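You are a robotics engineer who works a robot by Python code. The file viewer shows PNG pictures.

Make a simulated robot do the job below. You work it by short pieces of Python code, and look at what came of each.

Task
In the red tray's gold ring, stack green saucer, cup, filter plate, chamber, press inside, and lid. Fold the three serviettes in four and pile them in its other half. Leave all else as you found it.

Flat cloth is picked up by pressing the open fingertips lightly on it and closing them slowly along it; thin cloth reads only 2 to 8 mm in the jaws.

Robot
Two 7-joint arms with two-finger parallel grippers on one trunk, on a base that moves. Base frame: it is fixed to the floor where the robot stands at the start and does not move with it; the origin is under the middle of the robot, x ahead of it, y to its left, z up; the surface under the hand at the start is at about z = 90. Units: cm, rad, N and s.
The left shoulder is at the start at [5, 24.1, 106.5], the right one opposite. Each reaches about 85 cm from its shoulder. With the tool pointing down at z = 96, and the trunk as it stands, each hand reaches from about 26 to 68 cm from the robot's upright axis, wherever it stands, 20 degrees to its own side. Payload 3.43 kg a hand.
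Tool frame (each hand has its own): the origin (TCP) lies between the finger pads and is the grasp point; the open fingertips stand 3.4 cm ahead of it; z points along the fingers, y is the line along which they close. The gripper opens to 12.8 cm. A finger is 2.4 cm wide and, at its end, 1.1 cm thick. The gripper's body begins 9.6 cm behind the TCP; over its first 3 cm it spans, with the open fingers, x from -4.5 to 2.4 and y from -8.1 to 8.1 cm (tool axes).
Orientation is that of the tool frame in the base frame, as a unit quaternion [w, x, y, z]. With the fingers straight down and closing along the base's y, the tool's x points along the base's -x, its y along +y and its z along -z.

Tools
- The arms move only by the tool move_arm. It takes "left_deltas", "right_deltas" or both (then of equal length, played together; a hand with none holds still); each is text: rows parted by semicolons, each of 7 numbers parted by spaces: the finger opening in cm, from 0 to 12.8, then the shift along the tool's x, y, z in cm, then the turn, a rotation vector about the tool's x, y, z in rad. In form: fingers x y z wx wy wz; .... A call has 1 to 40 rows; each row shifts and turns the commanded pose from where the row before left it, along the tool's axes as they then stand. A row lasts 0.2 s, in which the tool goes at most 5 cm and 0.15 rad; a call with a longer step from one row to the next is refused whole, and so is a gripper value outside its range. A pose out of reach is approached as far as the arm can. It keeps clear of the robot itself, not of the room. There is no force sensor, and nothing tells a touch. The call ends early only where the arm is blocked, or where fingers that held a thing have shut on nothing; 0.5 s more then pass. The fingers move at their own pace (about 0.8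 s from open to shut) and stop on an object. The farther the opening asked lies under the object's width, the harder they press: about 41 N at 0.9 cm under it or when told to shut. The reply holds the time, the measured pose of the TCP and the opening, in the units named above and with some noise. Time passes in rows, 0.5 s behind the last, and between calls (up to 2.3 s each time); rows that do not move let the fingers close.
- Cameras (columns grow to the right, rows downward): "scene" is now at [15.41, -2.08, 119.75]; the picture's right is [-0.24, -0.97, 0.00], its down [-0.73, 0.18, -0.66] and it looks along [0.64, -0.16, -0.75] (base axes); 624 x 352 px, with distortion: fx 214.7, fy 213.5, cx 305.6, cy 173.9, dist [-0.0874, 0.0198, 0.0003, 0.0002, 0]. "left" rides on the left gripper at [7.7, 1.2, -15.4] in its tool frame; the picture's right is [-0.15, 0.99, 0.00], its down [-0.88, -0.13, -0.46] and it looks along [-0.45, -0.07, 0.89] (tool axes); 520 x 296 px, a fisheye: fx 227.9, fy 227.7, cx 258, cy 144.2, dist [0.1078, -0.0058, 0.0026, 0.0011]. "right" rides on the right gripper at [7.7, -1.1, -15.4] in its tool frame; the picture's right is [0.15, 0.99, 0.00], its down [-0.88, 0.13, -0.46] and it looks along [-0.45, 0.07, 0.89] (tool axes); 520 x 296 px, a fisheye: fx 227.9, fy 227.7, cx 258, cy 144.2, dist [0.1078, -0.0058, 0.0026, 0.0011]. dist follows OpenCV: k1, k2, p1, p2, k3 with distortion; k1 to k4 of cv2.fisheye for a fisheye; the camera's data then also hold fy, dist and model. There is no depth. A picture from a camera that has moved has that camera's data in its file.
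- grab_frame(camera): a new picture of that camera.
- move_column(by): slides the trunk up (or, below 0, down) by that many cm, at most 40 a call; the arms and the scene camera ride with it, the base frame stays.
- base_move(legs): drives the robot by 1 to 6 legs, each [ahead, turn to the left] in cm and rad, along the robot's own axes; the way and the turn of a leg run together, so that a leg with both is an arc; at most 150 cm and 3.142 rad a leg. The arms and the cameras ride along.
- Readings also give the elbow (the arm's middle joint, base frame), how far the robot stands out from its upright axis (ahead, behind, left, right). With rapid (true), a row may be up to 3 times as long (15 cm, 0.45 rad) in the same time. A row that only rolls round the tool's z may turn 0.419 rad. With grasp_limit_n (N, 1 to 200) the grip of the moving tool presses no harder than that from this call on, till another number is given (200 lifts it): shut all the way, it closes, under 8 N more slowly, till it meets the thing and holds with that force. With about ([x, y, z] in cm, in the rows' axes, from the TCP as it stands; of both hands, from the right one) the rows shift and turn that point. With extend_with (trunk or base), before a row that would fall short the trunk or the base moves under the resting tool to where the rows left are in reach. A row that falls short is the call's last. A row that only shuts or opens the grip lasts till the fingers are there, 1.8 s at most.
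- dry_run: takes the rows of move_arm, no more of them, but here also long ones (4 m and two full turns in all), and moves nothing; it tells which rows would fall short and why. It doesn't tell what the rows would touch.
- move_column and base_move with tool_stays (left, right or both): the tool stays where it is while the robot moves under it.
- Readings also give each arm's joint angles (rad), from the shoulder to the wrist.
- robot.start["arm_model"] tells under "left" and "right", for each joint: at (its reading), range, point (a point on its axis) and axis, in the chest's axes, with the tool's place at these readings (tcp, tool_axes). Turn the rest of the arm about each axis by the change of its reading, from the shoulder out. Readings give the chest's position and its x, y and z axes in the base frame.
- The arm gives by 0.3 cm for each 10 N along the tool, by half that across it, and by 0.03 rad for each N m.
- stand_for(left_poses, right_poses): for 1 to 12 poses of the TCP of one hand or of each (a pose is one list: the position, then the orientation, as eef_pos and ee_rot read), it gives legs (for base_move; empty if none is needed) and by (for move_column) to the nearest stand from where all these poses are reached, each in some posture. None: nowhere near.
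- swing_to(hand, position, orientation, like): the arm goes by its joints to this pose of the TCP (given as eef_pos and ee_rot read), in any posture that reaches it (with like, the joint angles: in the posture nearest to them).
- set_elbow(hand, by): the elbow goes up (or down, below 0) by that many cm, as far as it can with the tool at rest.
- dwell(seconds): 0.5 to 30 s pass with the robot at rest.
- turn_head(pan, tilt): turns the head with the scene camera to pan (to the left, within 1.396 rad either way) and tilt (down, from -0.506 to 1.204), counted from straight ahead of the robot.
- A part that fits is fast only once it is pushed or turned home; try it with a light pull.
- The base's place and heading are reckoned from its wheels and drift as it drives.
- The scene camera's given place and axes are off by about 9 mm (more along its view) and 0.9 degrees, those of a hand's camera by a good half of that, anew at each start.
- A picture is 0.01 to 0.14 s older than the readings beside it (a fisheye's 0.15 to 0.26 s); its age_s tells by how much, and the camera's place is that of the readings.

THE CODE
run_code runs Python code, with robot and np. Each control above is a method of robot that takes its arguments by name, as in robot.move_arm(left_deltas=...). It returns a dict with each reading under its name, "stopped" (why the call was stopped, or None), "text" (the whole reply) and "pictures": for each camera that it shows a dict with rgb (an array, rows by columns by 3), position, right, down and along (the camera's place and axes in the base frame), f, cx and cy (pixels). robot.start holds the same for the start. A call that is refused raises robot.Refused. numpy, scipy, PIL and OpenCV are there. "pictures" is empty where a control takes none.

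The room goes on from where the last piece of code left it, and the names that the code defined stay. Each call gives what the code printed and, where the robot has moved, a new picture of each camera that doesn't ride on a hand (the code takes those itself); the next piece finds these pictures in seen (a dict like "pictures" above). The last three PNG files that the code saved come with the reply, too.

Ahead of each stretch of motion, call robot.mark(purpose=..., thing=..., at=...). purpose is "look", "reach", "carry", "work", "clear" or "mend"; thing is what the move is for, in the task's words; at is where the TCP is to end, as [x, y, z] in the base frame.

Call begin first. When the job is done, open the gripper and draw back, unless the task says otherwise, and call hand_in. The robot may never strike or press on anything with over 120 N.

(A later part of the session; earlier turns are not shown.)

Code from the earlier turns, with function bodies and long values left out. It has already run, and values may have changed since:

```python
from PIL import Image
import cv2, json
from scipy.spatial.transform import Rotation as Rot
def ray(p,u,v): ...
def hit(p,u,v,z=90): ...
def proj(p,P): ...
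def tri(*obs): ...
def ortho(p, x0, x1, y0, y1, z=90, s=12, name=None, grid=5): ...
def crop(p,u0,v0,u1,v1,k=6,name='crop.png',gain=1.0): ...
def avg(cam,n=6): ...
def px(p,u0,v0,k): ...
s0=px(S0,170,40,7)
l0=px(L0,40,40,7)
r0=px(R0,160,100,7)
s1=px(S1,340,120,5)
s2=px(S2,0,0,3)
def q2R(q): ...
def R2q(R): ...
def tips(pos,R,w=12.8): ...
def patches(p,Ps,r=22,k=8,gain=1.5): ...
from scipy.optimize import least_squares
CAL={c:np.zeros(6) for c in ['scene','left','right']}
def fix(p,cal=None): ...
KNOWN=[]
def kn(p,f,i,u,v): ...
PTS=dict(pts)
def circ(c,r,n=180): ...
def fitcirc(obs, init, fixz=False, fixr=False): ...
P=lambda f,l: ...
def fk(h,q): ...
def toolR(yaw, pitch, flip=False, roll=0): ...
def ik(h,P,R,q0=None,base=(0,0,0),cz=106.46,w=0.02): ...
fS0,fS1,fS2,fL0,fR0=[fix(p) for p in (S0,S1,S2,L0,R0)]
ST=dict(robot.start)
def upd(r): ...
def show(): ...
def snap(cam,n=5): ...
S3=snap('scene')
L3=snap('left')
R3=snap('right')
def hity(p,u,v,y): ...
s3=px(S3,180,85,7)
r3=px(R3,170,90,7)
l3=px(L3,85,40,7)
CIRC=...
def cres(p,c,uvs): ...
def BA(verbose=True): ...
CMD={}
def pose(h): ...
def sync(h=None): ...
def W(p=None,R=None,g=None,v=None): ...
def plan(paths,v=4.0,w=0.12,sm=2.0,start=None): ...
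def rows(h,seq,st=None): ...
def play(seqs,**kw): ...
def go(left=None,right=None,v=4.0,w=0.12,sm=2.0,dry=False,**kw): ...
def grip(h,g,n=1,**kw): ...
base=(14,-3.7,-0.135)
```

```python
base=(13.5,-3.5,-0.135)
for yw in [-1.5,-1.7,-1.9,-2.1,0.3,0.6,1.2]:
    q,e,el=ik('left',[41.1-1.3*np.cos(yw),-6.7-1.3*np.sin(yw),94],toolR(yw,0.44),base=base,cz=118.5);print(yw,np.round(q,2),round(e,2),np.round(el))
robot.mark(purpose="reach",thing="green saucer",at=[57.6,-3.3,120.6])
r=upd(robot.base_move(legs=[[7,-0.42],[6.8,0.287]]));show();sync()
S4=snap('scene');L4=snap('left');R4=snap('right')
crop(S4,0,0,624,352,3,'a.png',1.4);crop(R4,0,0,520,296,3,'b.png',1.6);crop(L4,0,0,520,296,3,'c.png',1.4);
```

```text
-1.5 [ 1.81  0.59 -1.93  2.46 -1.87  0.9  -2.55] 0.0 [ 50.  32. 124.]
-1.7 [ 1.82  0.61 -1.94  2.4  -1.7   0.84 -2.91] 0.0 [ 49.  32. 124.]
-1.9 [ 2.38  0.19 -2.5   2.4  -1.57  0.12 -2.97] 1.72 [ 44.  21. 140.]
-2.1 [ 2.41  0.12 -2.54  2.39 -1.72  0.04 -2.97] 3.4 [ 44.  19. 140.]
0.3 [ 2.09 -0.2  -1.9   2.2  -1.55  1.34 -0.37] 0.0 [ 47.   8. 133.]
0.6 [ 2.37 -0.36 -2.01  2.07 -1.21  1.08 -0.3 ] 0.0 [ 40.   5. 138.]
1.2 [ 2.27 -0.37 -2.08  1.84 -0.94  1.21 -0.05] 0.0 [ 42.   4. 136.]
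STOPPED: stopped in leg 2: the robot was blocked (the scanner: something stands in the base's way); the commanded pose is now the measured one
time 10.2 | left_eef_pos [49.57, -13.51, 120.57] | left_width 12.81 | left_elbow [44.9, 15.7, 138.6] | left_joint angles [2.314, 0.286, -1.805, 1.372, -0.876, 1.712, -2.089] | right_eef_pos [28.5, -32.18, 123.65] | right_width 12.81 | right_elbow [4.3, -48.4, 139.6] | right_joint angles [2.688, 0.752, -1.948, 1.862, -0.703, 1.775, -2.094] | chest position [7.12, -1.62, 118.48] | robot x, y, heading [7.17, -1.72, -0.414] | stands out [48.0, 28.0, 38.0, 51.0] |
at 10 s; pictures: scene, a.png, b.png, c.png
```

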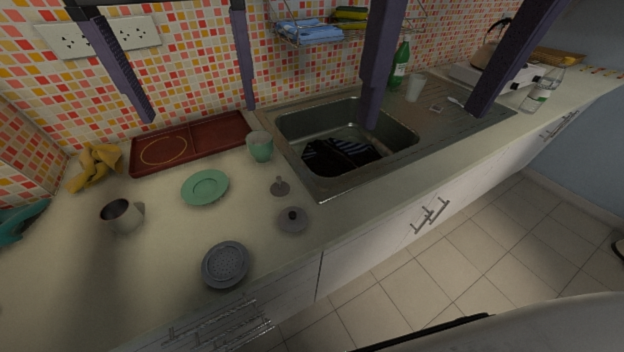

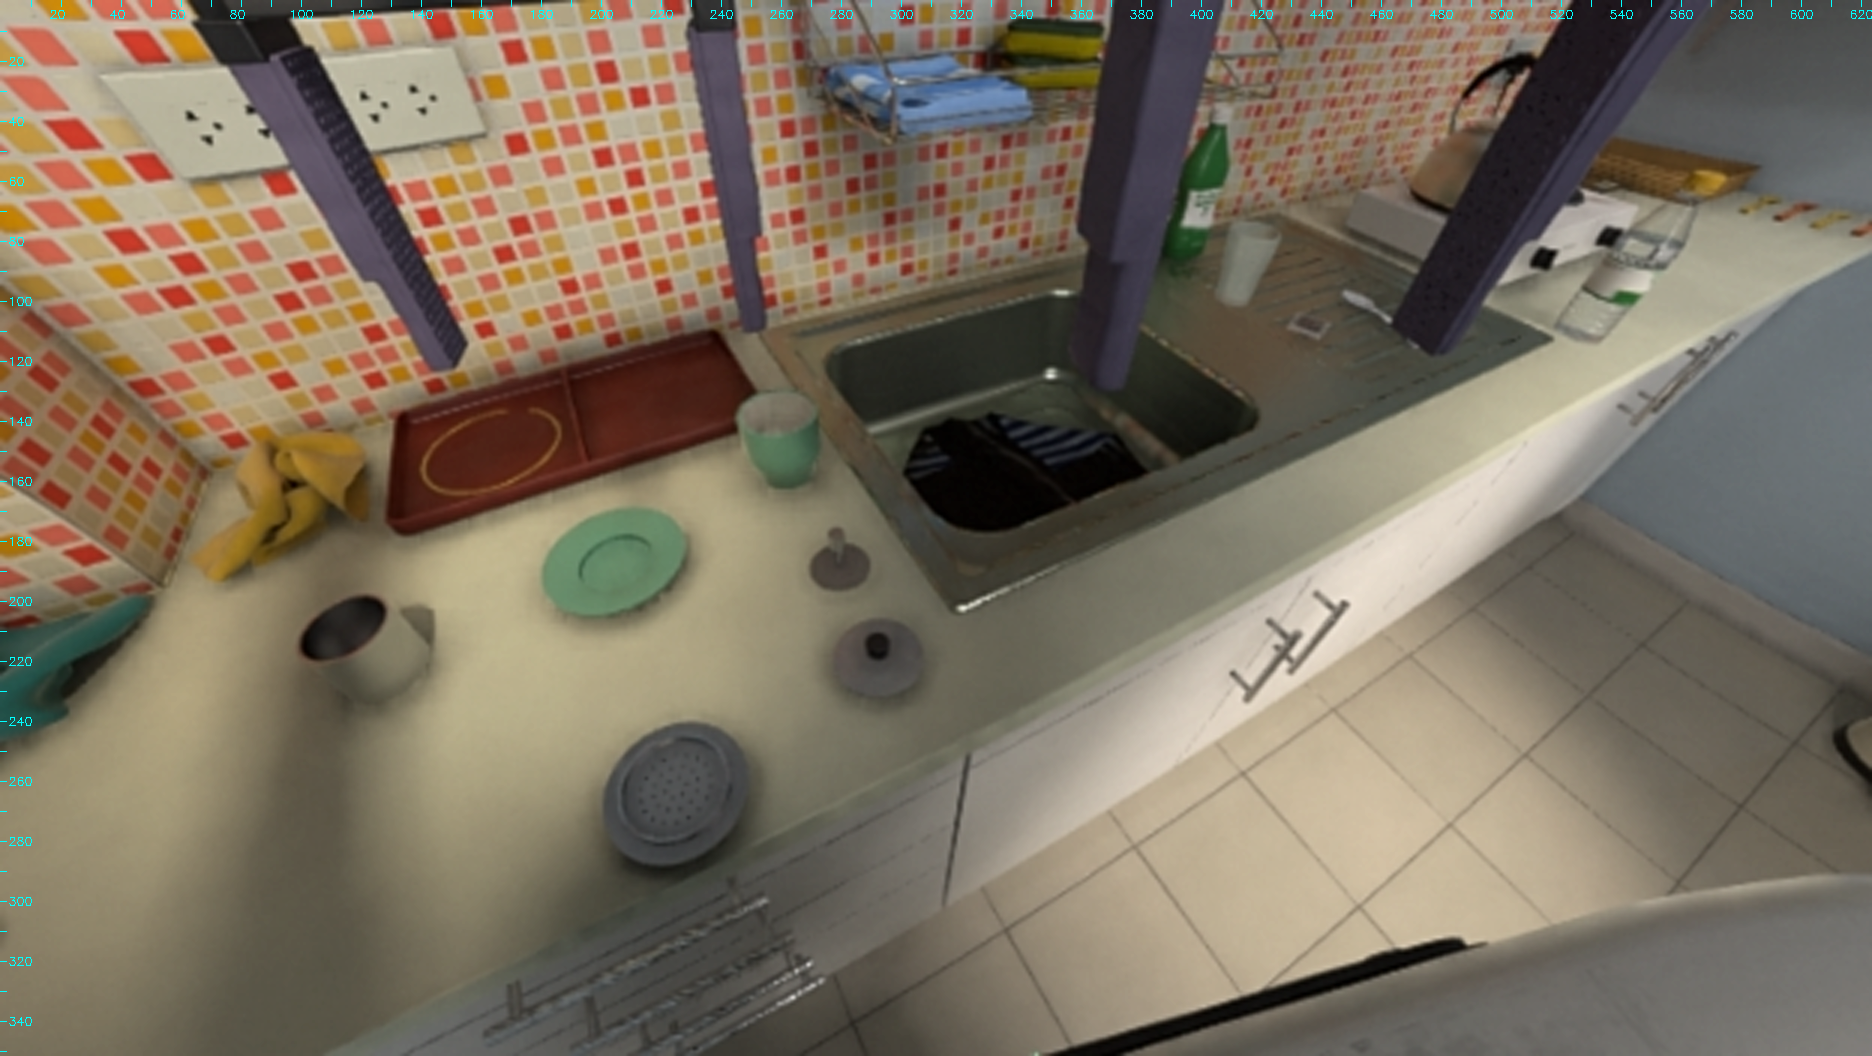

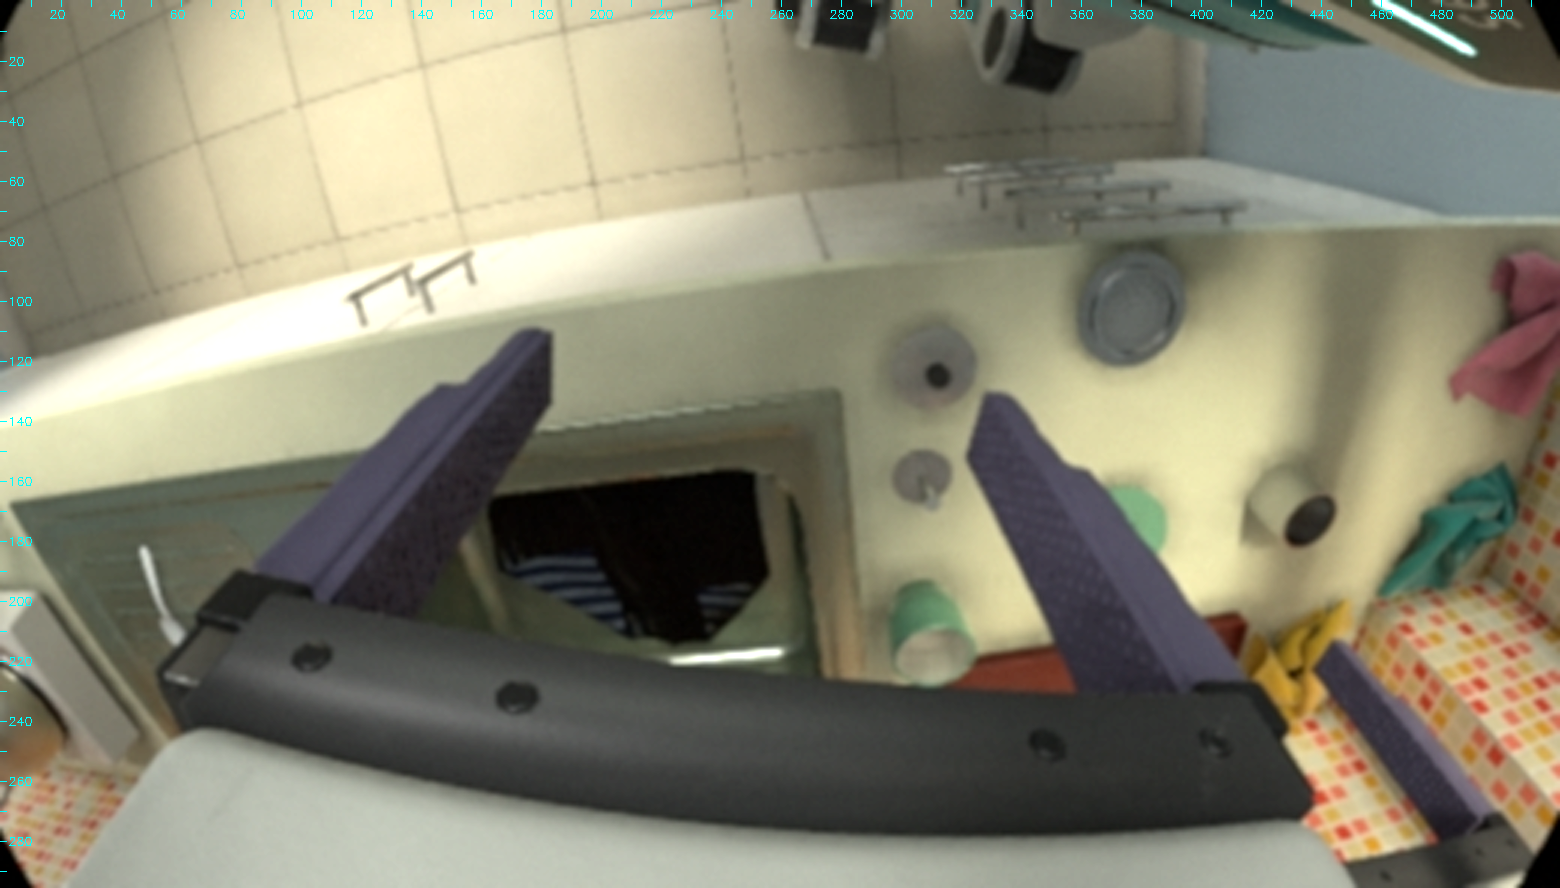

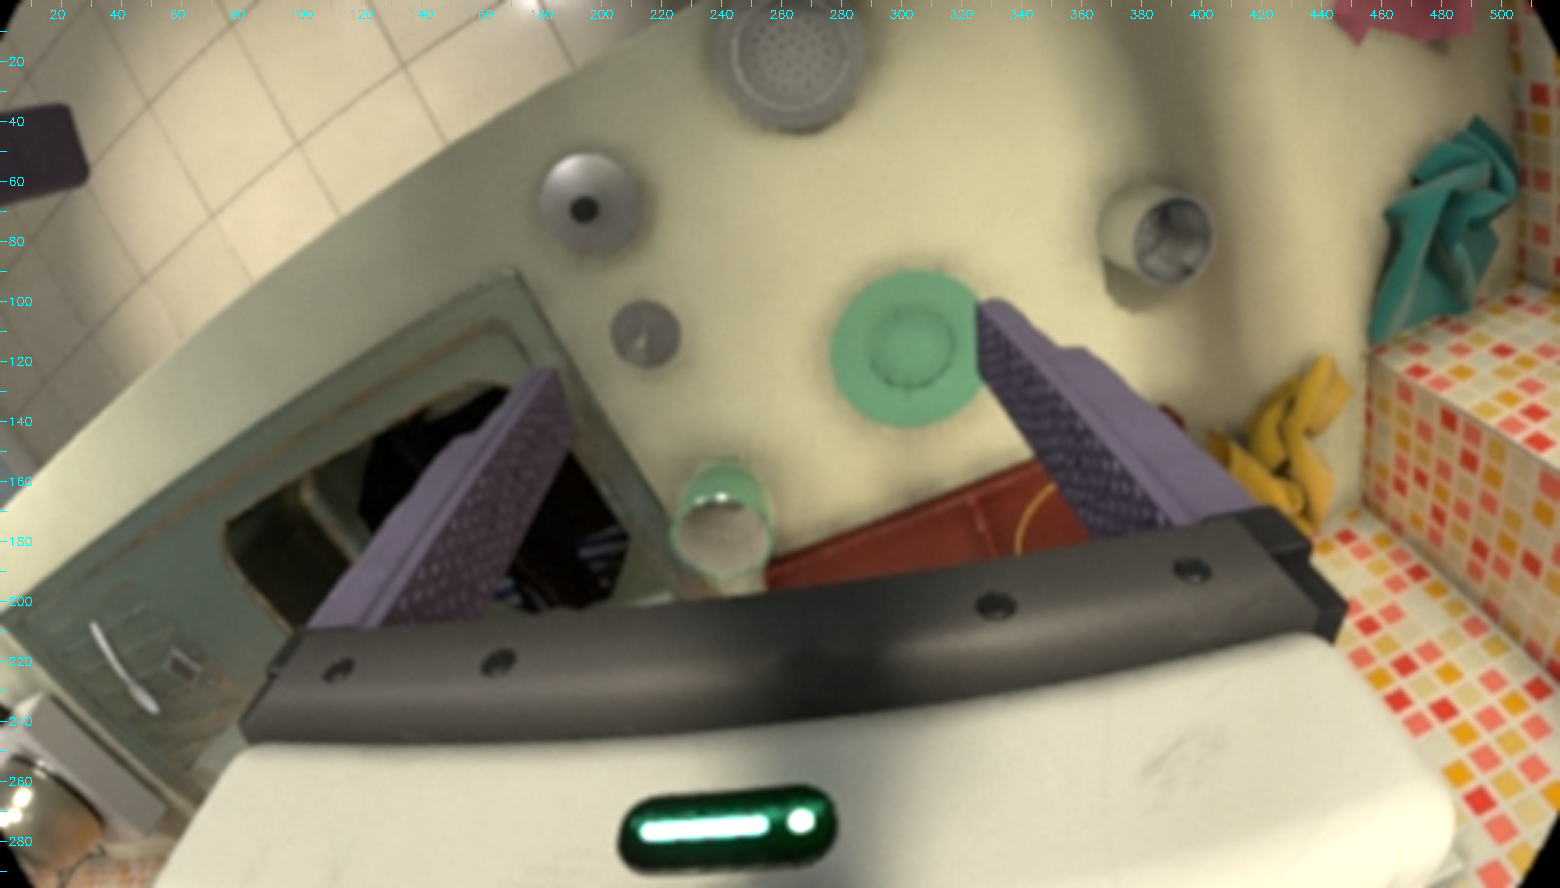

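```python
def edgefit(ps,c0,fixz=False,fixr=False,win=3.0,iters=3,arcs=None,thr=4,zs=None,rs=None):
    # fit a level circle to colour edges in several pictures; arcs: per picture, function(angle_deg,uv)->mask
    c=np.array(c0,float)
    for it in range(iters):
        obs=[]
        for j,p in enumerate(ps):
            p=fix(p);img=cv2.GaussianBlur(p['rgb'].astype(np.float32),(0,0),.6)
            uv=proj(p,circ(c[:3],c[3],72));t=np.roll(uv,-1,0)-np.roll(uv,1,0);t/=np.linalg.norm(t,axis=1)[:,None];n=np.stack([t[:,1],-t[:,0]],1)
            s=np.arange(-win-.5,win+.51,.125);g=(uv[:,None]+n[:,None]*s[None,:,None]).astype(np.float32)
            prof=cv2.remap(img,g[...,0],g[...,1],cv2.INTER_CUBIC);d=np.linalg.norm(prof[:,8:]-prof[:,:-8],axis=2);s2=s[4:-4]
            i=(d*np.exp(-.5*(s2/win/1.2)**2)).argmax(1);e=uv+n*s2[i][:,None]
            ok=(d.max(1)>thr)&(i>0)&(i<len(s2)-1)&(uv[:,0]>3)&(uv[:,1]>3)&(uv[:,0]<img.shape[1]-4)&(uv[:,1]<img.shape[0]-4)
            if p['cam'] in GM: 
                m=GM[p['cam']](p);ok&=~m[np.clip(e[:,1].astype(int),0,m.shape[0]-1),np.clip(e[:,0].astype(int),0,m.shape[1]-1)]
            if arcs and arcs[j]: ok&=arcs[j](np.arange(72)*5,uv)
            obs.append((p,e[ok]))
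        def res(x):
            r=[cres(p,x,e) for p,e in obs if len(e)]
            return np.concatenate(r+[[(x[2]-c0[2])*(100 if fixz else zs or .3),(x[3]-c0[3])*(100 if fixr else rs or .3)]])
        o=least_squares(res,c,loss='cauchy',f_scale=.5,diff_step=1e-5);c=o.x;win=max(2.0,win*.7)
    print('circle',np.round(c,2),'n',[len(e) for p,e in obs],'med res %.2f'%np.median(np.abs(o.fun)))
    edgefit.obs=obs
    return c
def gmask(p):
    # hand camera: body and fingers
    m=np.zeros(p['rgb'].shape[:2],np.uint8);h=p['cam']
    if h=='left': poly=[(0,296),(78,240),(98,204),(180,200),(370,176),(420,165),(450,195),(520,296)]
    else: poly=[(0,296),(50,220),(80,186),(200,210),(350,226),(420,224),(445,260),(480,296)]
    cv2.fillPoly(m,[np.array(poly,np.int32)],1)
    if 'st' in p:
        pos,R=np.array(p['st'][h+'_eef_pos']),q2R(p['st'][h+'_ee_rot']);w=p['st'][h+'_width']
        for s in (1,-1):
            Pn=[pos+R@np.array([x,s*(w/2+y),z]) for x in(-1.25,1.25) for y,z in((0,3.45),(1.1,3.45),(1.7,0),(0,-8),(1.9,-8))]
            cv2.fillConvexPoly(m,cv2.convexHull(proj(p,Pn).round().astype(np.int32)),1)
    return cv2.dilate(m,np.ones((5,5),np.uint8))>0
GM={'left':gmask,'right':gmask}
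def overlay(ps,cs,k=6,name='a.png',pad=14,gain=1.3,pts=None,H=600):
    out=[]
    for p in ps:
        p=fix(p);uv=np.vstack([proj(p,circ(c[:3],c[3])) for c in cs]);h_,w_=p['rgb'].shape[:2]
        u0,v0=np.maximum(uv.min(0)-pad,0).astype(int);u1,v1=np.minimum(uv.max(0)+pad,[w_,h_]).astype(int)
        if u1-u0<5 or v1-v0<5: continue
        kk=max(2,min(12,int(H/(v1-v0)),int(1800/len(ps)/(u1-u0))));a=crop(p,u0,v0,u1,v1,kk,None,gain)
        for i,c in enumerate(cs):
            for u,v in proj(p,circ(c[:3],c[3],60)): cv2.circle(a,(int((u-u0+.5)*kk),int((v-v0+.5)*kk)),1,[(255,0,0),(0,80,255),(255,255,0),(255,0,255)][i%4],-1)
        print('view',p['cam'],u0,v0,kk,'xoff',sum(o.shape[1] for o in out));out.append(a)
    Hh=max(a.shape[0] for a in out);im=np.hstack([np.pad(a,((0,Hh-a.shape[0]),(0,0),(0,0))) for a in out])
    if name: Image.fromarray(im).save(name)
    return im
OB={}
for n in ['saucer','plate','lid','pressdisc','cup','chamber']:
    print(n,np.round(CIRC[n][0],2),end=' -> ');OB[n]=edgefit([S4,L4,R4] if n!='saucer' else [S4,L4],CIRC[n][0],zs=5,rs=5)
overlay([L4],list(OB.values())+[CIRC['ring'][0]],name='a.png',H=1000);overlay([S4],list(OB.values())+[CIRC['ring'][0]],name='b.png',H=1200);
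```

```text
saucer [62.66 -9.92 91.33  6.07] -> circle [62.58 -9.64 91.71  5.97] n [72, 56] med res 0.13
plate [41.12 -6.7  90.81  4.71] -> circle [41.44 -6.49 90.55  4.77] n [72, 40, 70] med res 0.21
lid [ 41.95 -22.97  90.79   3.43] -> circle [ 42.24 -22.87  90.41   3.56] n [69, 65, 57] med res 0.30
pressdisc [ 51.47 -25.47  90.29   2.6 ] -> circle [ 51.65 -25.26  90.3    2.58] n [70, 72, 70] med res 0.16
cup [ 65.42 -27.89  97.04   3.76] -> circle [ 65.7  -27.44  96.97   3.51] n [72, 59, 39] med res 0.41
chamber [62.92  8.64 95.88  2.99] -> circle [62.89  8.73 96.05  2.8 ] n [72, 72, 72] med res 0.15
view left 166 0 4 xoff 0
view scene 86 115 6 xoff 0
at 10 s; pictures: a.png, b.png
```

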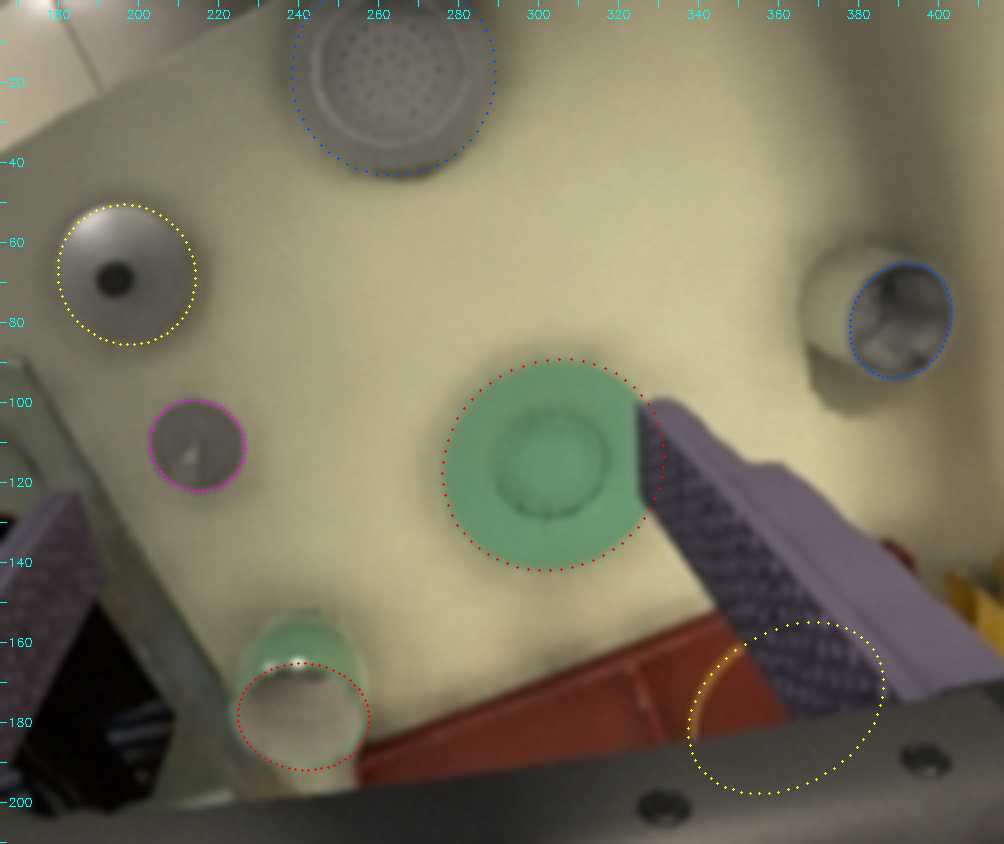

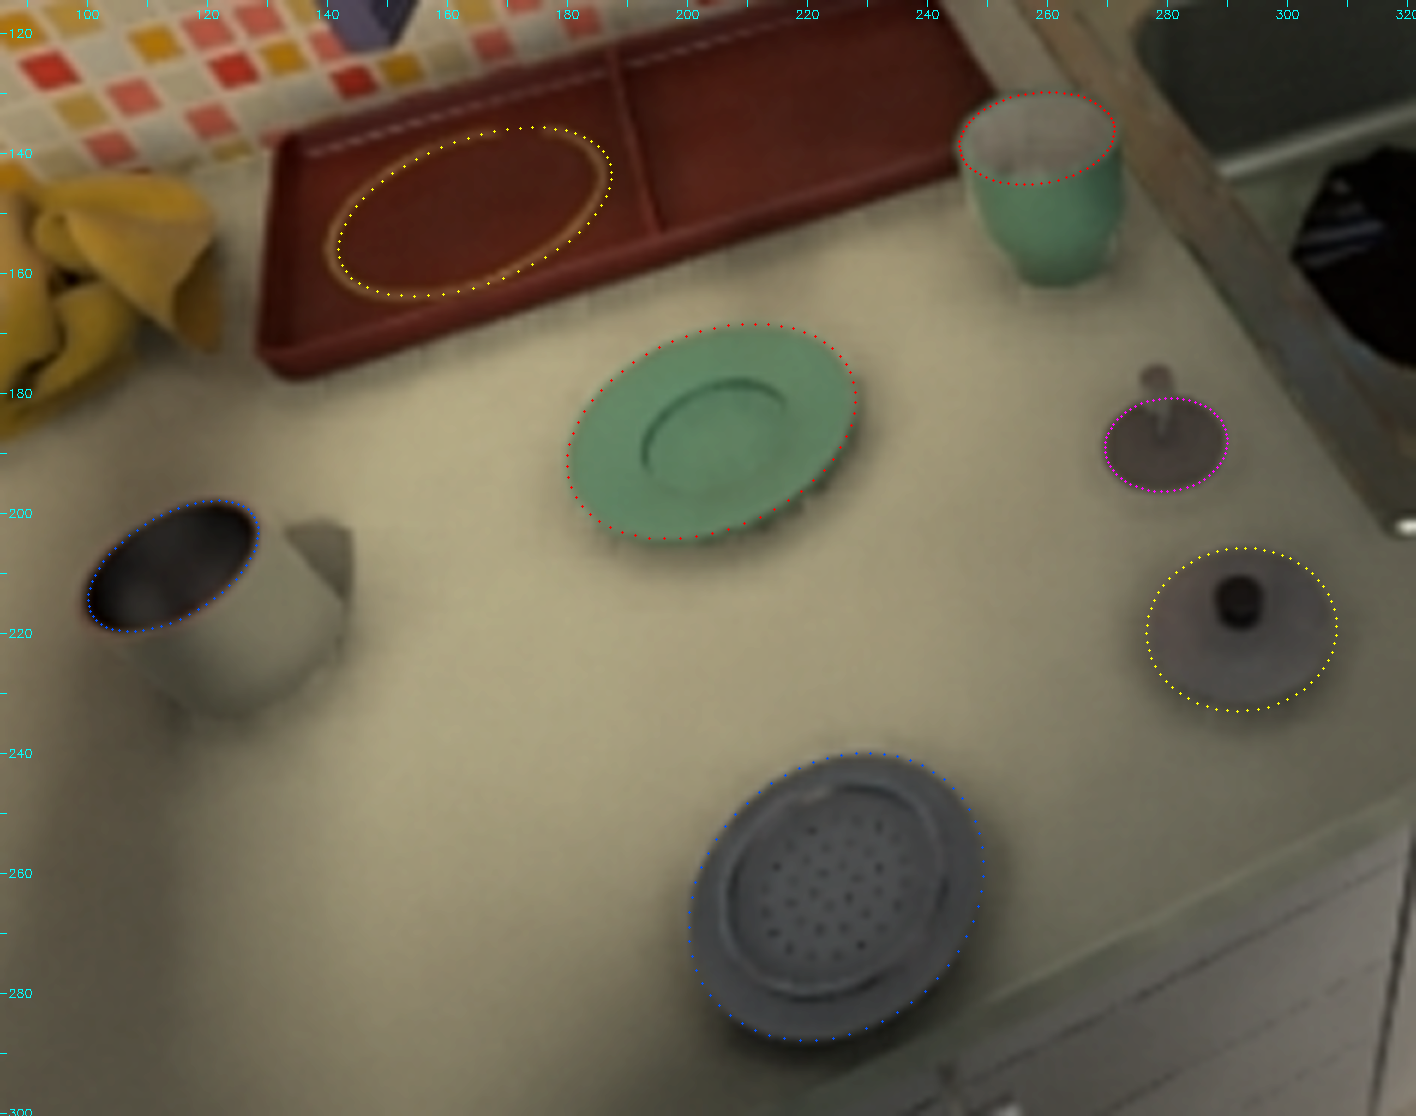

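```python
TH=0.44
def tcp(G,R,d=0.0): return np.array(G,float)-R[:,2]*(3.4-d)   # G lies on the tool axis, d behind the fingertips
def mark(purpose,thing,at): robot.mark(purpose=purpose,thing=thing,at=[round(float(x),1) for x in at])
Rs=toolR(-0.4,TH)
Pg=tcp([62.7,-9.7,91.35],Rs,0.6)
go(left=[W(Pg+[0,0,4],Rs),W(Pg),W(Pg+[0,0,5]),W(tcp([86.6,-3.6,96],Rs,.6)),W(tcp([86.6,-3.6,91.7],Rs,.6))],dry=True)
mark('reach','green saucer',Pg)
go(left=[W(Pg-Rs[:,2]*5,Rs)])
L5=snap('left');S5=snap('scene')
c=edgefit([L4,L5,S4],[62.7,-9.7,91.45,6.03],zs=3)
c5=edgefit([L5],c,fixz=True)
overlay([L5,S5],[c],pad=50,H=800);crop(L5,0,0,520,296,3,'b.png',1.3);
```

```text
19 rows: every row is in reach
left n 9 at [59.59 -8.36 98.36] err [-0.05  0.05 -0.05] rot err 0.006 w 12.81 elbow [49.3, 23.4, 131.2]
circle [62.94 -9.57 91.34  5.98] n [55, 69, 69] med res 0.16
circle [62.96 -9.56 91.34  5.96] n [69] med res 0.14
view left 152 11 4 xoff 0
view scene 130 118 5 xoff 836
at 12 s; pictures: scene, a.png, b.png
```

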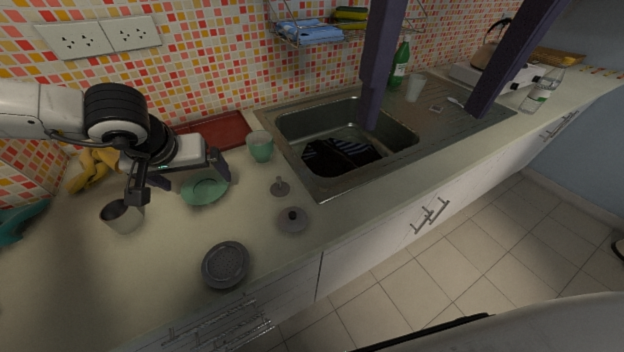

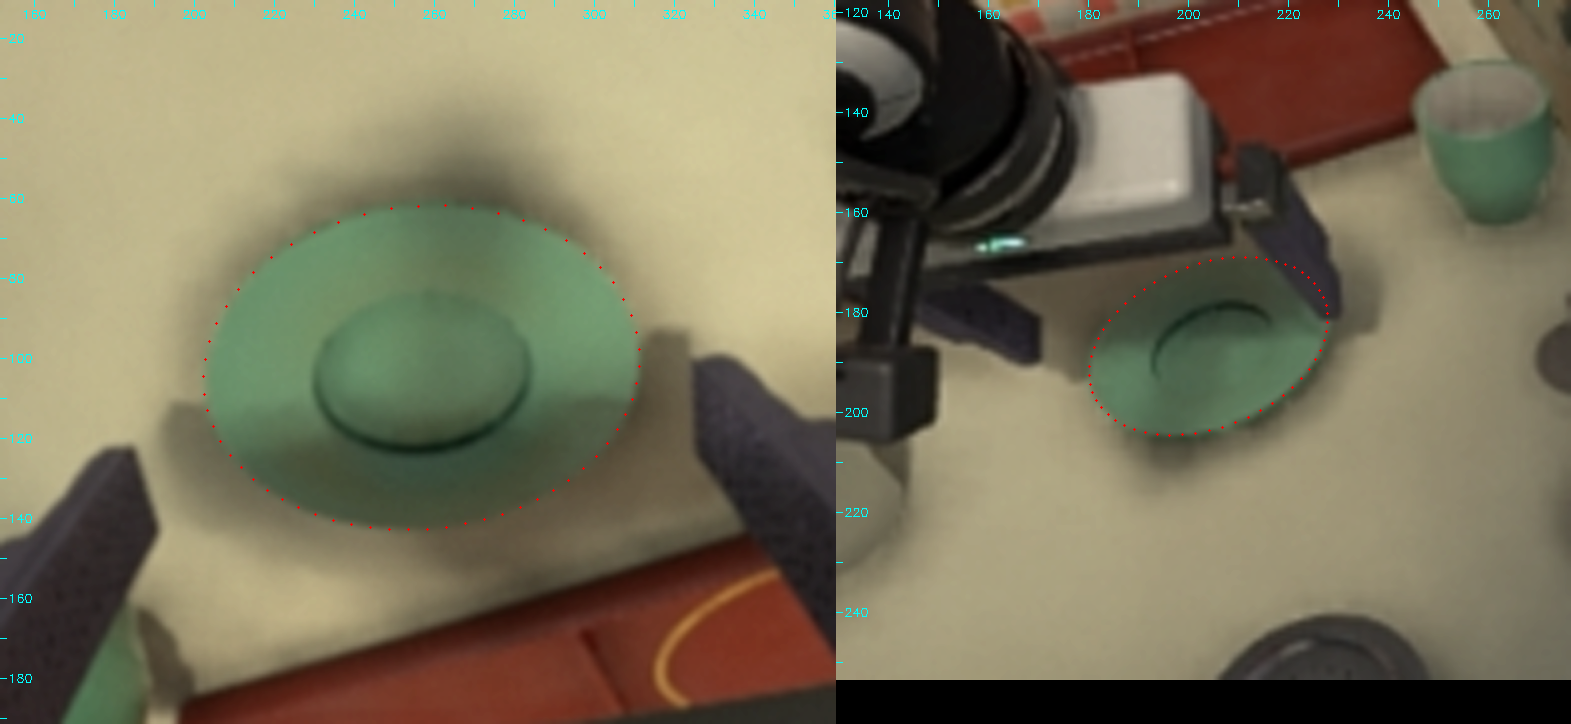

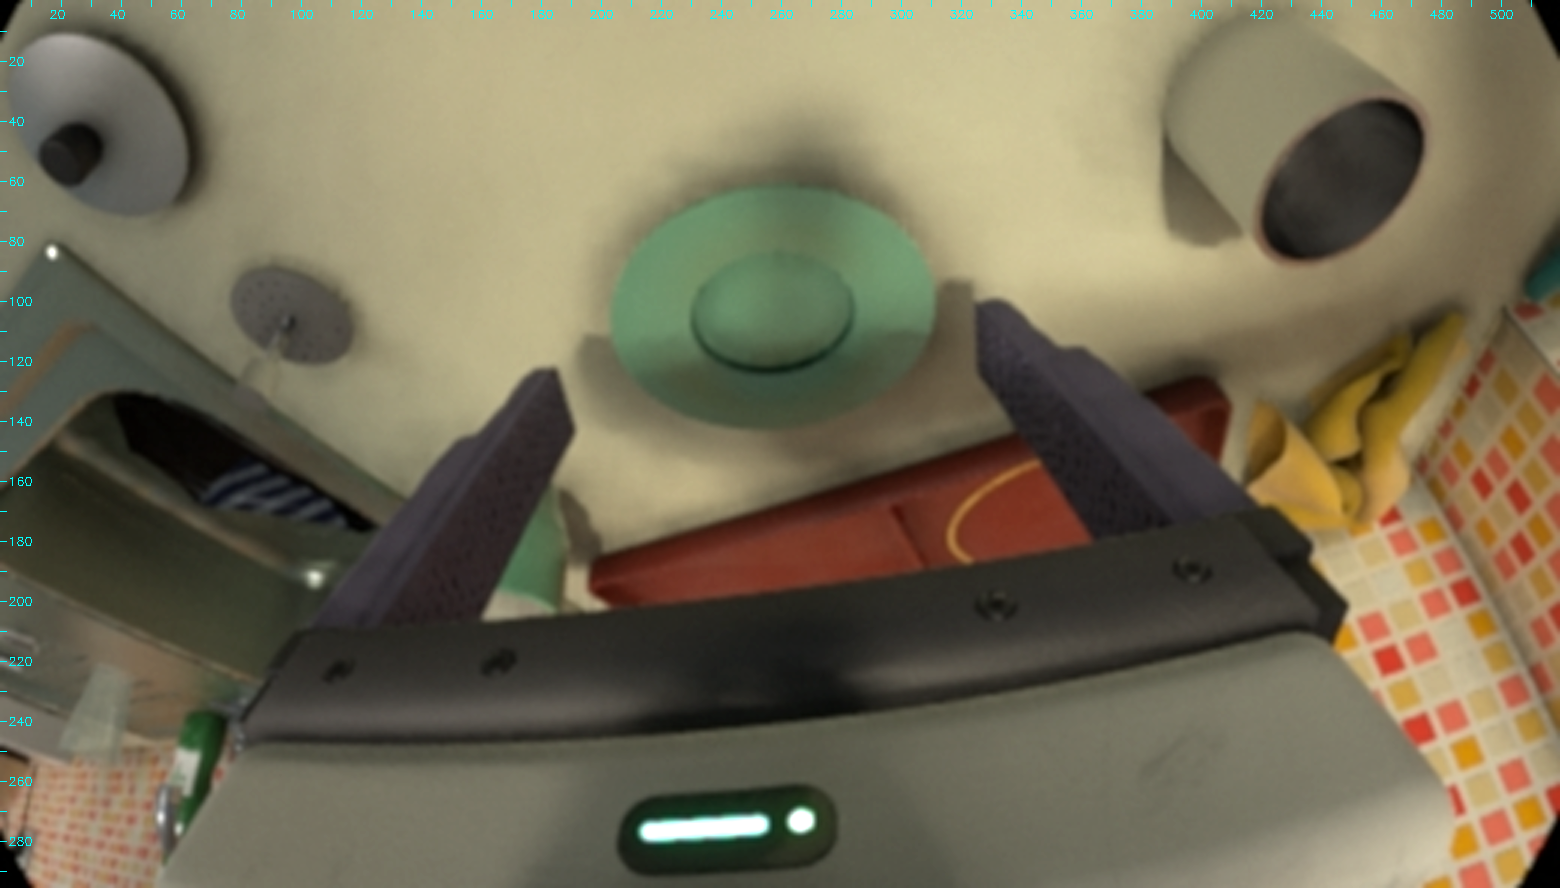

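```python
Pg=tcp([62.95,-9.57,91.3],Rs,0.6)
mark('reach','green saucer',Pg)
go(left=[W(Pg-Rs[:,2]*3,v=2),W(Pg,v=1.2)])
grip('left',0,grasp_limit_n=20)
L6=snap('left')
c=edgefit([L6],[62.95,-9.57,91.34,5.98],fixr=True)
overlay([L6],[c],pad=50,H=800);
```

```text
left n 6 at [61.83 -9.11 93.82] err [-0.02 -0.   -0.01] rot err 0.003 w 12.81 elbow [50.6, 21.7, 128.5]
left n 1 at [61.77 -9.09 93.82] err [-0.08  0.02 -0.01] rot err 0.004 w 11.93 elbow [50.6, 21.7, 128.5]
circle [62.86 -9.47 91.45  5.98] n [51] med res 0.13
view left 137 18 4 xoff 0
at 15 s; pictures: scene, a.png
```

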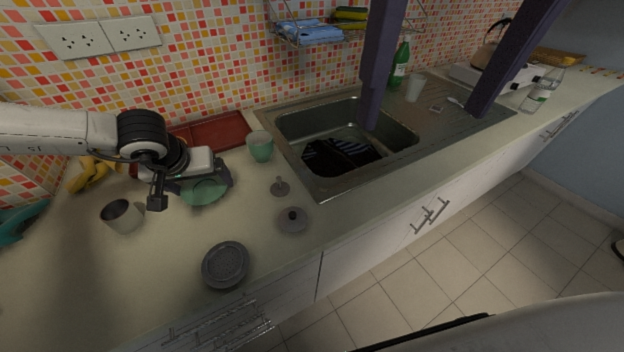

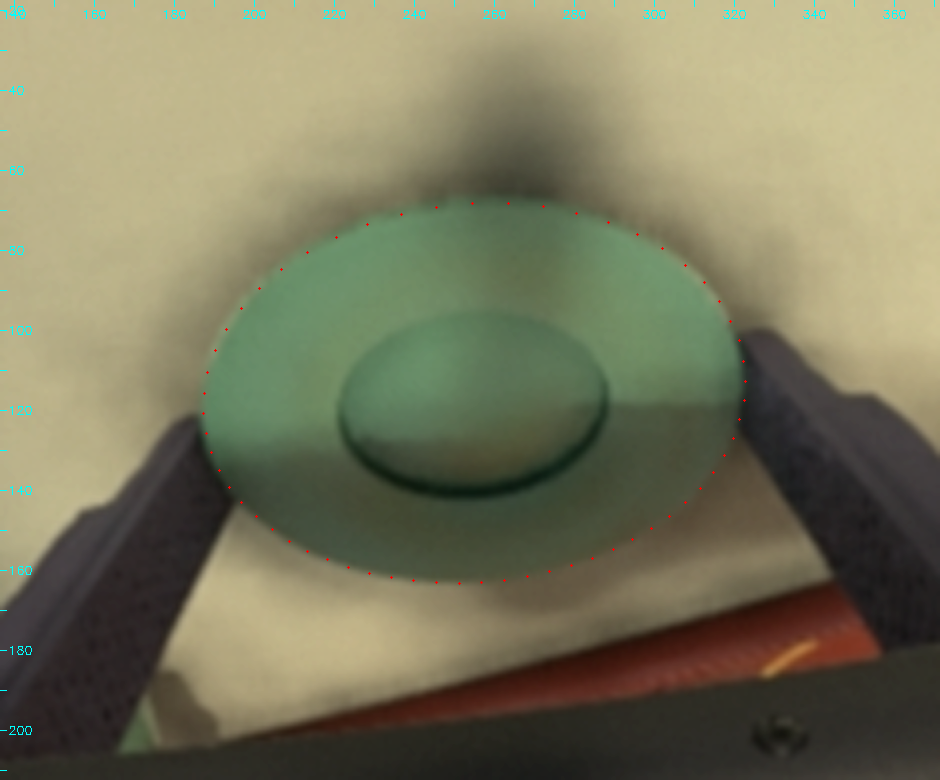

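```python
off_s=np.array([62.88,-9.5,91.4])-pose('left')[0]
mark('carry','green saucer',np.array([86.7,-3.55,91.8])-off_s)
go(left=[W(Pg+[0,0,5],v=2.5),W(np.array([86.2,-3.6,96.6])-off_s)])
L7=snap('left');S7=snap('scene')
cs=edgefit([L7],list(pose('left')[0]+off_s)+[5.98],fixr=True)
overlay([L7],[cs,[86.7,-3.55,90.4,6.9]],pad=40,H=1000);
```

```text
left n 10 at [85.1  -3.1  98.92] err [ 0.01  0.09 -0.1 ] rot err 0.004 w 11.93 elbow [52.0, 18.9, 123.4]
circle [85.98 -3.47 96.68  5.98] n [55] med res 0.21
view left 145 0 4 xoff 0
at 17 s; pictures: scene, a.png
```

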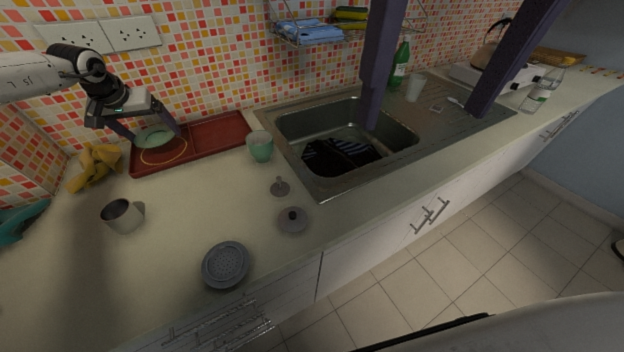

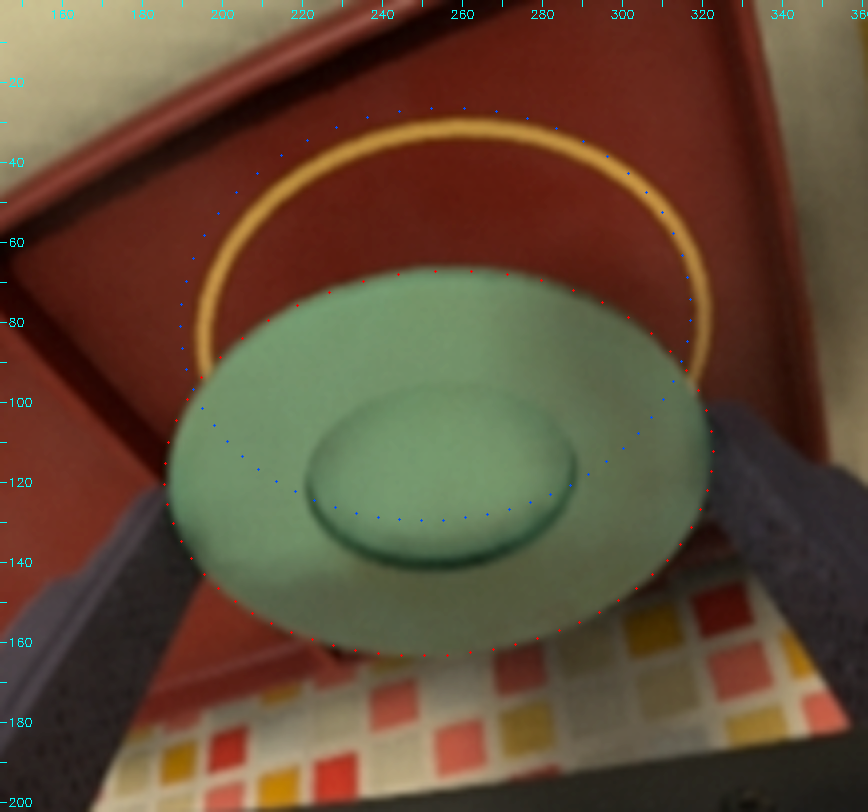

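```python
l7=px(L7,145,0,4); s4=px(S4,86,115,6)
obs=P(l7,[(204,335),(225,262),(290,190),(380,141),(470,128),(560,142),(650,195),(703,290),(697,355)])+P(s4,[(331,248),(420,157),(520,128),(603,168),(550,245),(400,296)])+[(L5,316.5,178),(L5,325,163),(L5,342,154.5),(L4,339.5,181),(L4,343,171),(L4,349,163.5)]
print(fitcirc(obs,[86.7,-3.5,90.4,6.9]))
print(fitcirc(obs,[86.7,-3.5,90.45,6.9],fixz=True))
print(fitcirc(obs[:9],[86.7,-3.5,90.45,6.9],fixz=True))
```

```text
(array([87.82, -3.53, 89.72,  7.04]), array([0.06, 0.03, 0.07, 0.03]), 0.48)
(array([87.33, -3.43, 90.45,  6.91]), array([0.04, 0.03, 0.  , 0.03]), 1.3)
(array([87.32, -3.31, 90.45,  6.82]), array([0.05, 0.04, 0.  , 0.04]), 0.37)
at 17 s; pictures: none, as the robot has not moved
```

```python
def addc(name,ps,c0,sub=4,**kw):
    c=edgefit(ps,c0,**kw);o=[]
    for (pf,e),p in zip(edgefit.obs,ps):
        if len(e)==0: continue
        r=cres(pf,c,e);e=e[np.abs(r)<1.0][::sub];o+=[(p,u,v) for u,v in e]
    CIRC[name]=(list(c),o);return c
addc('saucer2',[L4,L5,S4],[62.9,-9.6,91.35,5.98]);addc('chamber2',[L4,L5,S4,R4],[62.9,8.75,96,2.8]);addc('press2',[L4,L5,S4,R4],[51.65,-25.26,90.3,2.58])
CIRC['ring2']=([87.3,-3.4,90.3,6.9],obs)
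PTS['knob2']=[(L4,194.3,69.3),(L5,20.5,52.5),(R4,312.5,124.5),(S4,292,213.5)]
o=BA()
L7=fix(L7)
overlay([L5,L7,S4],[CIRC['ring2'][0]],pad=20,H=700);
```

```text
circle [62.95 -9.57 91.34  5.98] n [55, 69, 69] med res 0.15
circle [63.03  8.77 95.83  2.77] n [72, 72, 72, 72] med res 0.26
circle [ 51.91 -25.3   89.98   2.64] n [72, 71, 69, 70] med res 0.25
scene [ 0.96  0.53 -0.59] [-0.5   0.61  0.15] sd [0.05 0.05 0.03] [0.08 0.07 0.04]
left [ 0.07  0.36 -0.66] [-0.28  0.36  0.81] sd [0.07 0.05 0.05] [0.09 0.08 0.08]
right [ 0.09 -0.48  0.14] [-0.04  0.25  0.02] sd [0.07 0.07 0.09] [0.11 0.11 0.08]
knob [ 41.92 -22.98  92.71] [0.1  0.09 0.14]
pressbase [ 51.46 -25.45  90.26] [0.14 0.12 0.16]
presstop [ 51.49 -25.42  94.49] [0.13 0.1  0.13]
sink [ 42.16 -31.    90.19] [0.11 0.15 0.19]
plate [41.24 -6.85 90.53] [0.12 0.1  0.22]
knob2 [ 42.28 -22.85  92.25] [0.06 0.09 0.11]
saucer [62.82 -9.93 91.25  6.09] [0.17 0.07 0.15 0.05]
chamber [63.17  8.72 95.75  3.  ] [0.16 0.08 0.12 0.04]
cup [ 65.55 -27.93  96.97   3.76] [0.24 0.15 0.15 0.05]
plate [41.19 -6.7  90.73  4.72] [0.08 0.05 0.11 0.03]
lid [ 42.   -22.98  90.74   3.43] [0.1  0.1  0.12 0.03]
pressdisc [ 51.56 -25.49  90.21   2.61] [0.11 0.09 0.12 0.03]
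ring [86.7  -3.81 90.33  6.91] [0.79 0.1  0.37 0.1 ]
saucer2 [63.06 -9.59 91.27  6.03] [0.09 0.06 0.1  0.03]
chamber2 [63.25  8.97 95.73  2.82] [0.1  0.08 0.09 0.02]
press2 [ 51.93 -25.3   89.98   2.65] [0.05 0.06 0.07 0.02]
ring2 [87.68 -3.44 89.94  6.99] [0.1  0.07 0.12 0.05]
rms 0.6151947486328901 2.262864492396872
view left 296 128 5 xoff 0
view left 176 11 3 xoff 560
view scene 120 115 6 xoff 1052
at 17 s; pictures: a.png
```

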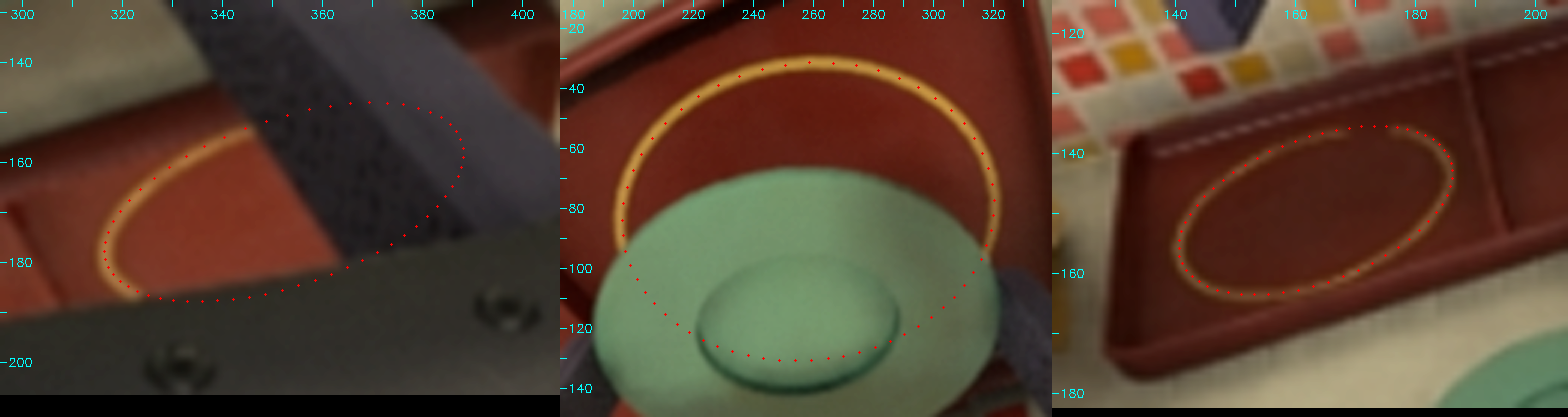

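```python
Pp=np.array([87.55-1.13,-3.42+0.40,94.0])
mark('carry','green saucer',Pp)
go(left=[W(Pp+[0,0,2],v=2),W(Pp,v=0.8)])
L8=snap('left')
c=edgefit([L8],[87.55,-3.42,91.6,6.0],fixr=True)
overlay([L8],[c,CIRC['ring2'][0]],pad=30,H=900);
```

```text
left n 7 at [86.35 -3.02 94.32] err [-0.07  0.    0.32] rot err 0.006 w 11.93 elbow [52.4, 17.4, 120.4]
circle [87.31 -3.39 92.19  6.  ] n [56] med res 0.18
view left 151 14 5 xoff 0
at 19 s; pictures: scene, a.png
```

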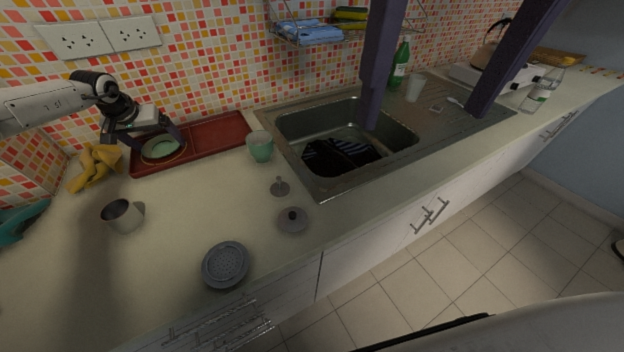

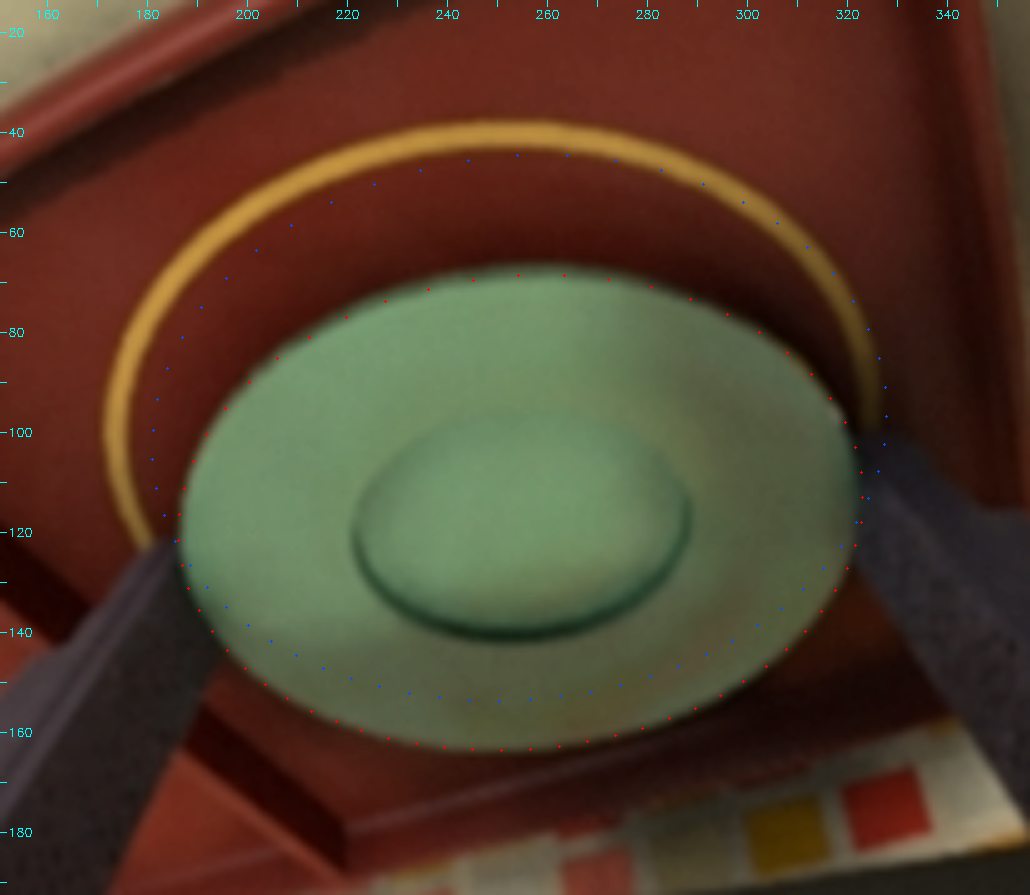

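```python
for p in (L5,L6,L7,L8):
    s=p['st'];R=q2R(s['left_ee_rot']);raw=p['raw']
    print(np.round(R.T@(raw['position']-s['left_eef_pos']),2),np.round(R.T@raw['along'],4),np.round(R.T@raw['right'],4),s['robot x, y, heading'],s['chest position'],np.round(s['chest axes'],3).tolist())
l8=px(L8,151,14,5)
o8=P(l8,[(115,440),(140,335),(240,215),(370,152),(500,133),(640,155),(790,240),(860,345),(135,520)])
print(fitcirc(o8,[86.7,-3.5,90.5,6.9],fixz=True))
print(fitcirc(obs[:9],[86.7,-3.5,90.5,6.9],fixz=True))
print(fitcirc(obs[9:15],[86.7,-3.5,90.5,6.9],fixz=True))
print(fitcirc(obs[15:18],[86.7,-3.5,90.5,6.87],fixz=True,fixr=True))
for i in range(3):
    r=robot.grab_frame(camera='left');p=r['pictures']['left'];print(p['position'],p['along'],p['age_s'],r.get('left_eef_pos'),r.get('time'))
p['cam']='left';a=crop(p,150,0,360,200,3,None,1.3);b=crop(L8,150,0,360,200,3,None,1.3);c_=crop(L7,150,0,360,200,3,None,1.3)
Image.fromarray(np.hstack([c_,b,a])).save('a.png')
S8=snap('scene');Image.fromarray(np.hstack([crop(p,110,100,260,190,6,None,1.4) for p in (S4,S8)])).save('b.png')
```

```text
[  7.8    1.14 -15.37] [-0.4519 -0.0647  0.8898] [-0.1463  0.9892 -0.0024] [7.17, -1.72, -0.414] [7.12, -1.62, 118.55] [[0.916, -0.401, 0.0], [0.401, 0.916, 0.0], [0.0, 0.0, 1.0]]
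[  7.76   1.13 -15.38] [-0.4503 -0.0646  0.8906] [-0.1467  0.9892 -0.0024] [7.17, -1.72, -0.414] [7.11, -1.62, 118.55] [[0.916, -0.401, 0.0], [0.401, 0.916, 0.0], [-0.0, 0.0, 1.0]]
[  7.78   1.16 -15.38] [-0.4506 -0.066   0.8903] [-0.1471  0.9892 -0.0011] [7.17, -1.72, -0.414] [7.14, -1.63, 118.54] [[0.916, -0.401, -0.0], [0.401, 0.916, -0.0], [0.0, 0.0, 1.0]]
[  7.76   1.14 -15.39] [-0.4509 -0.0656  0.8902] [-1.458e-01  9.894e-01 -9.000e-04] [7.17, -1.73, -0.414] [7.08, -1.63, 118.55] [[0.916, -0.401, 0.0], [0.401, 0.916, 0.0], [-0.0, 0.0, 1.0]]
(array([86.7 , -3.5 , 90.5 ,  6.82]), array([0.05, 0.02, 0.  , 0.04]), 0.28)
(array([87.32, -3.29, 90.5 ,  6.84]), array([0.05, 0.04, 0.  , 0.04]), 0.33)
(array([86.69, -3.46, 90.5 ,  6.82]), array([0.15, 0.1 , 0.  , 0.08]), 0.22)
(array([86.51, -3.34, 90.5 ,  6.87]), array([0.13, 0.11, 0.  , 0.  ]), 0.39)
[ 74.23   3.31 104.87] [ 0.703  -0.3664 -0.6096] 0.202 None None
[ 74.23   3.31 104.87] [ 0.703  -0.3664 -0.6096] 0.202 None None
[ 74.23   3.31 104.87] [ 0.703  -0.3664 -0.6096] 0.202 None None
at 19 s; pictures: a.png, b.png
```

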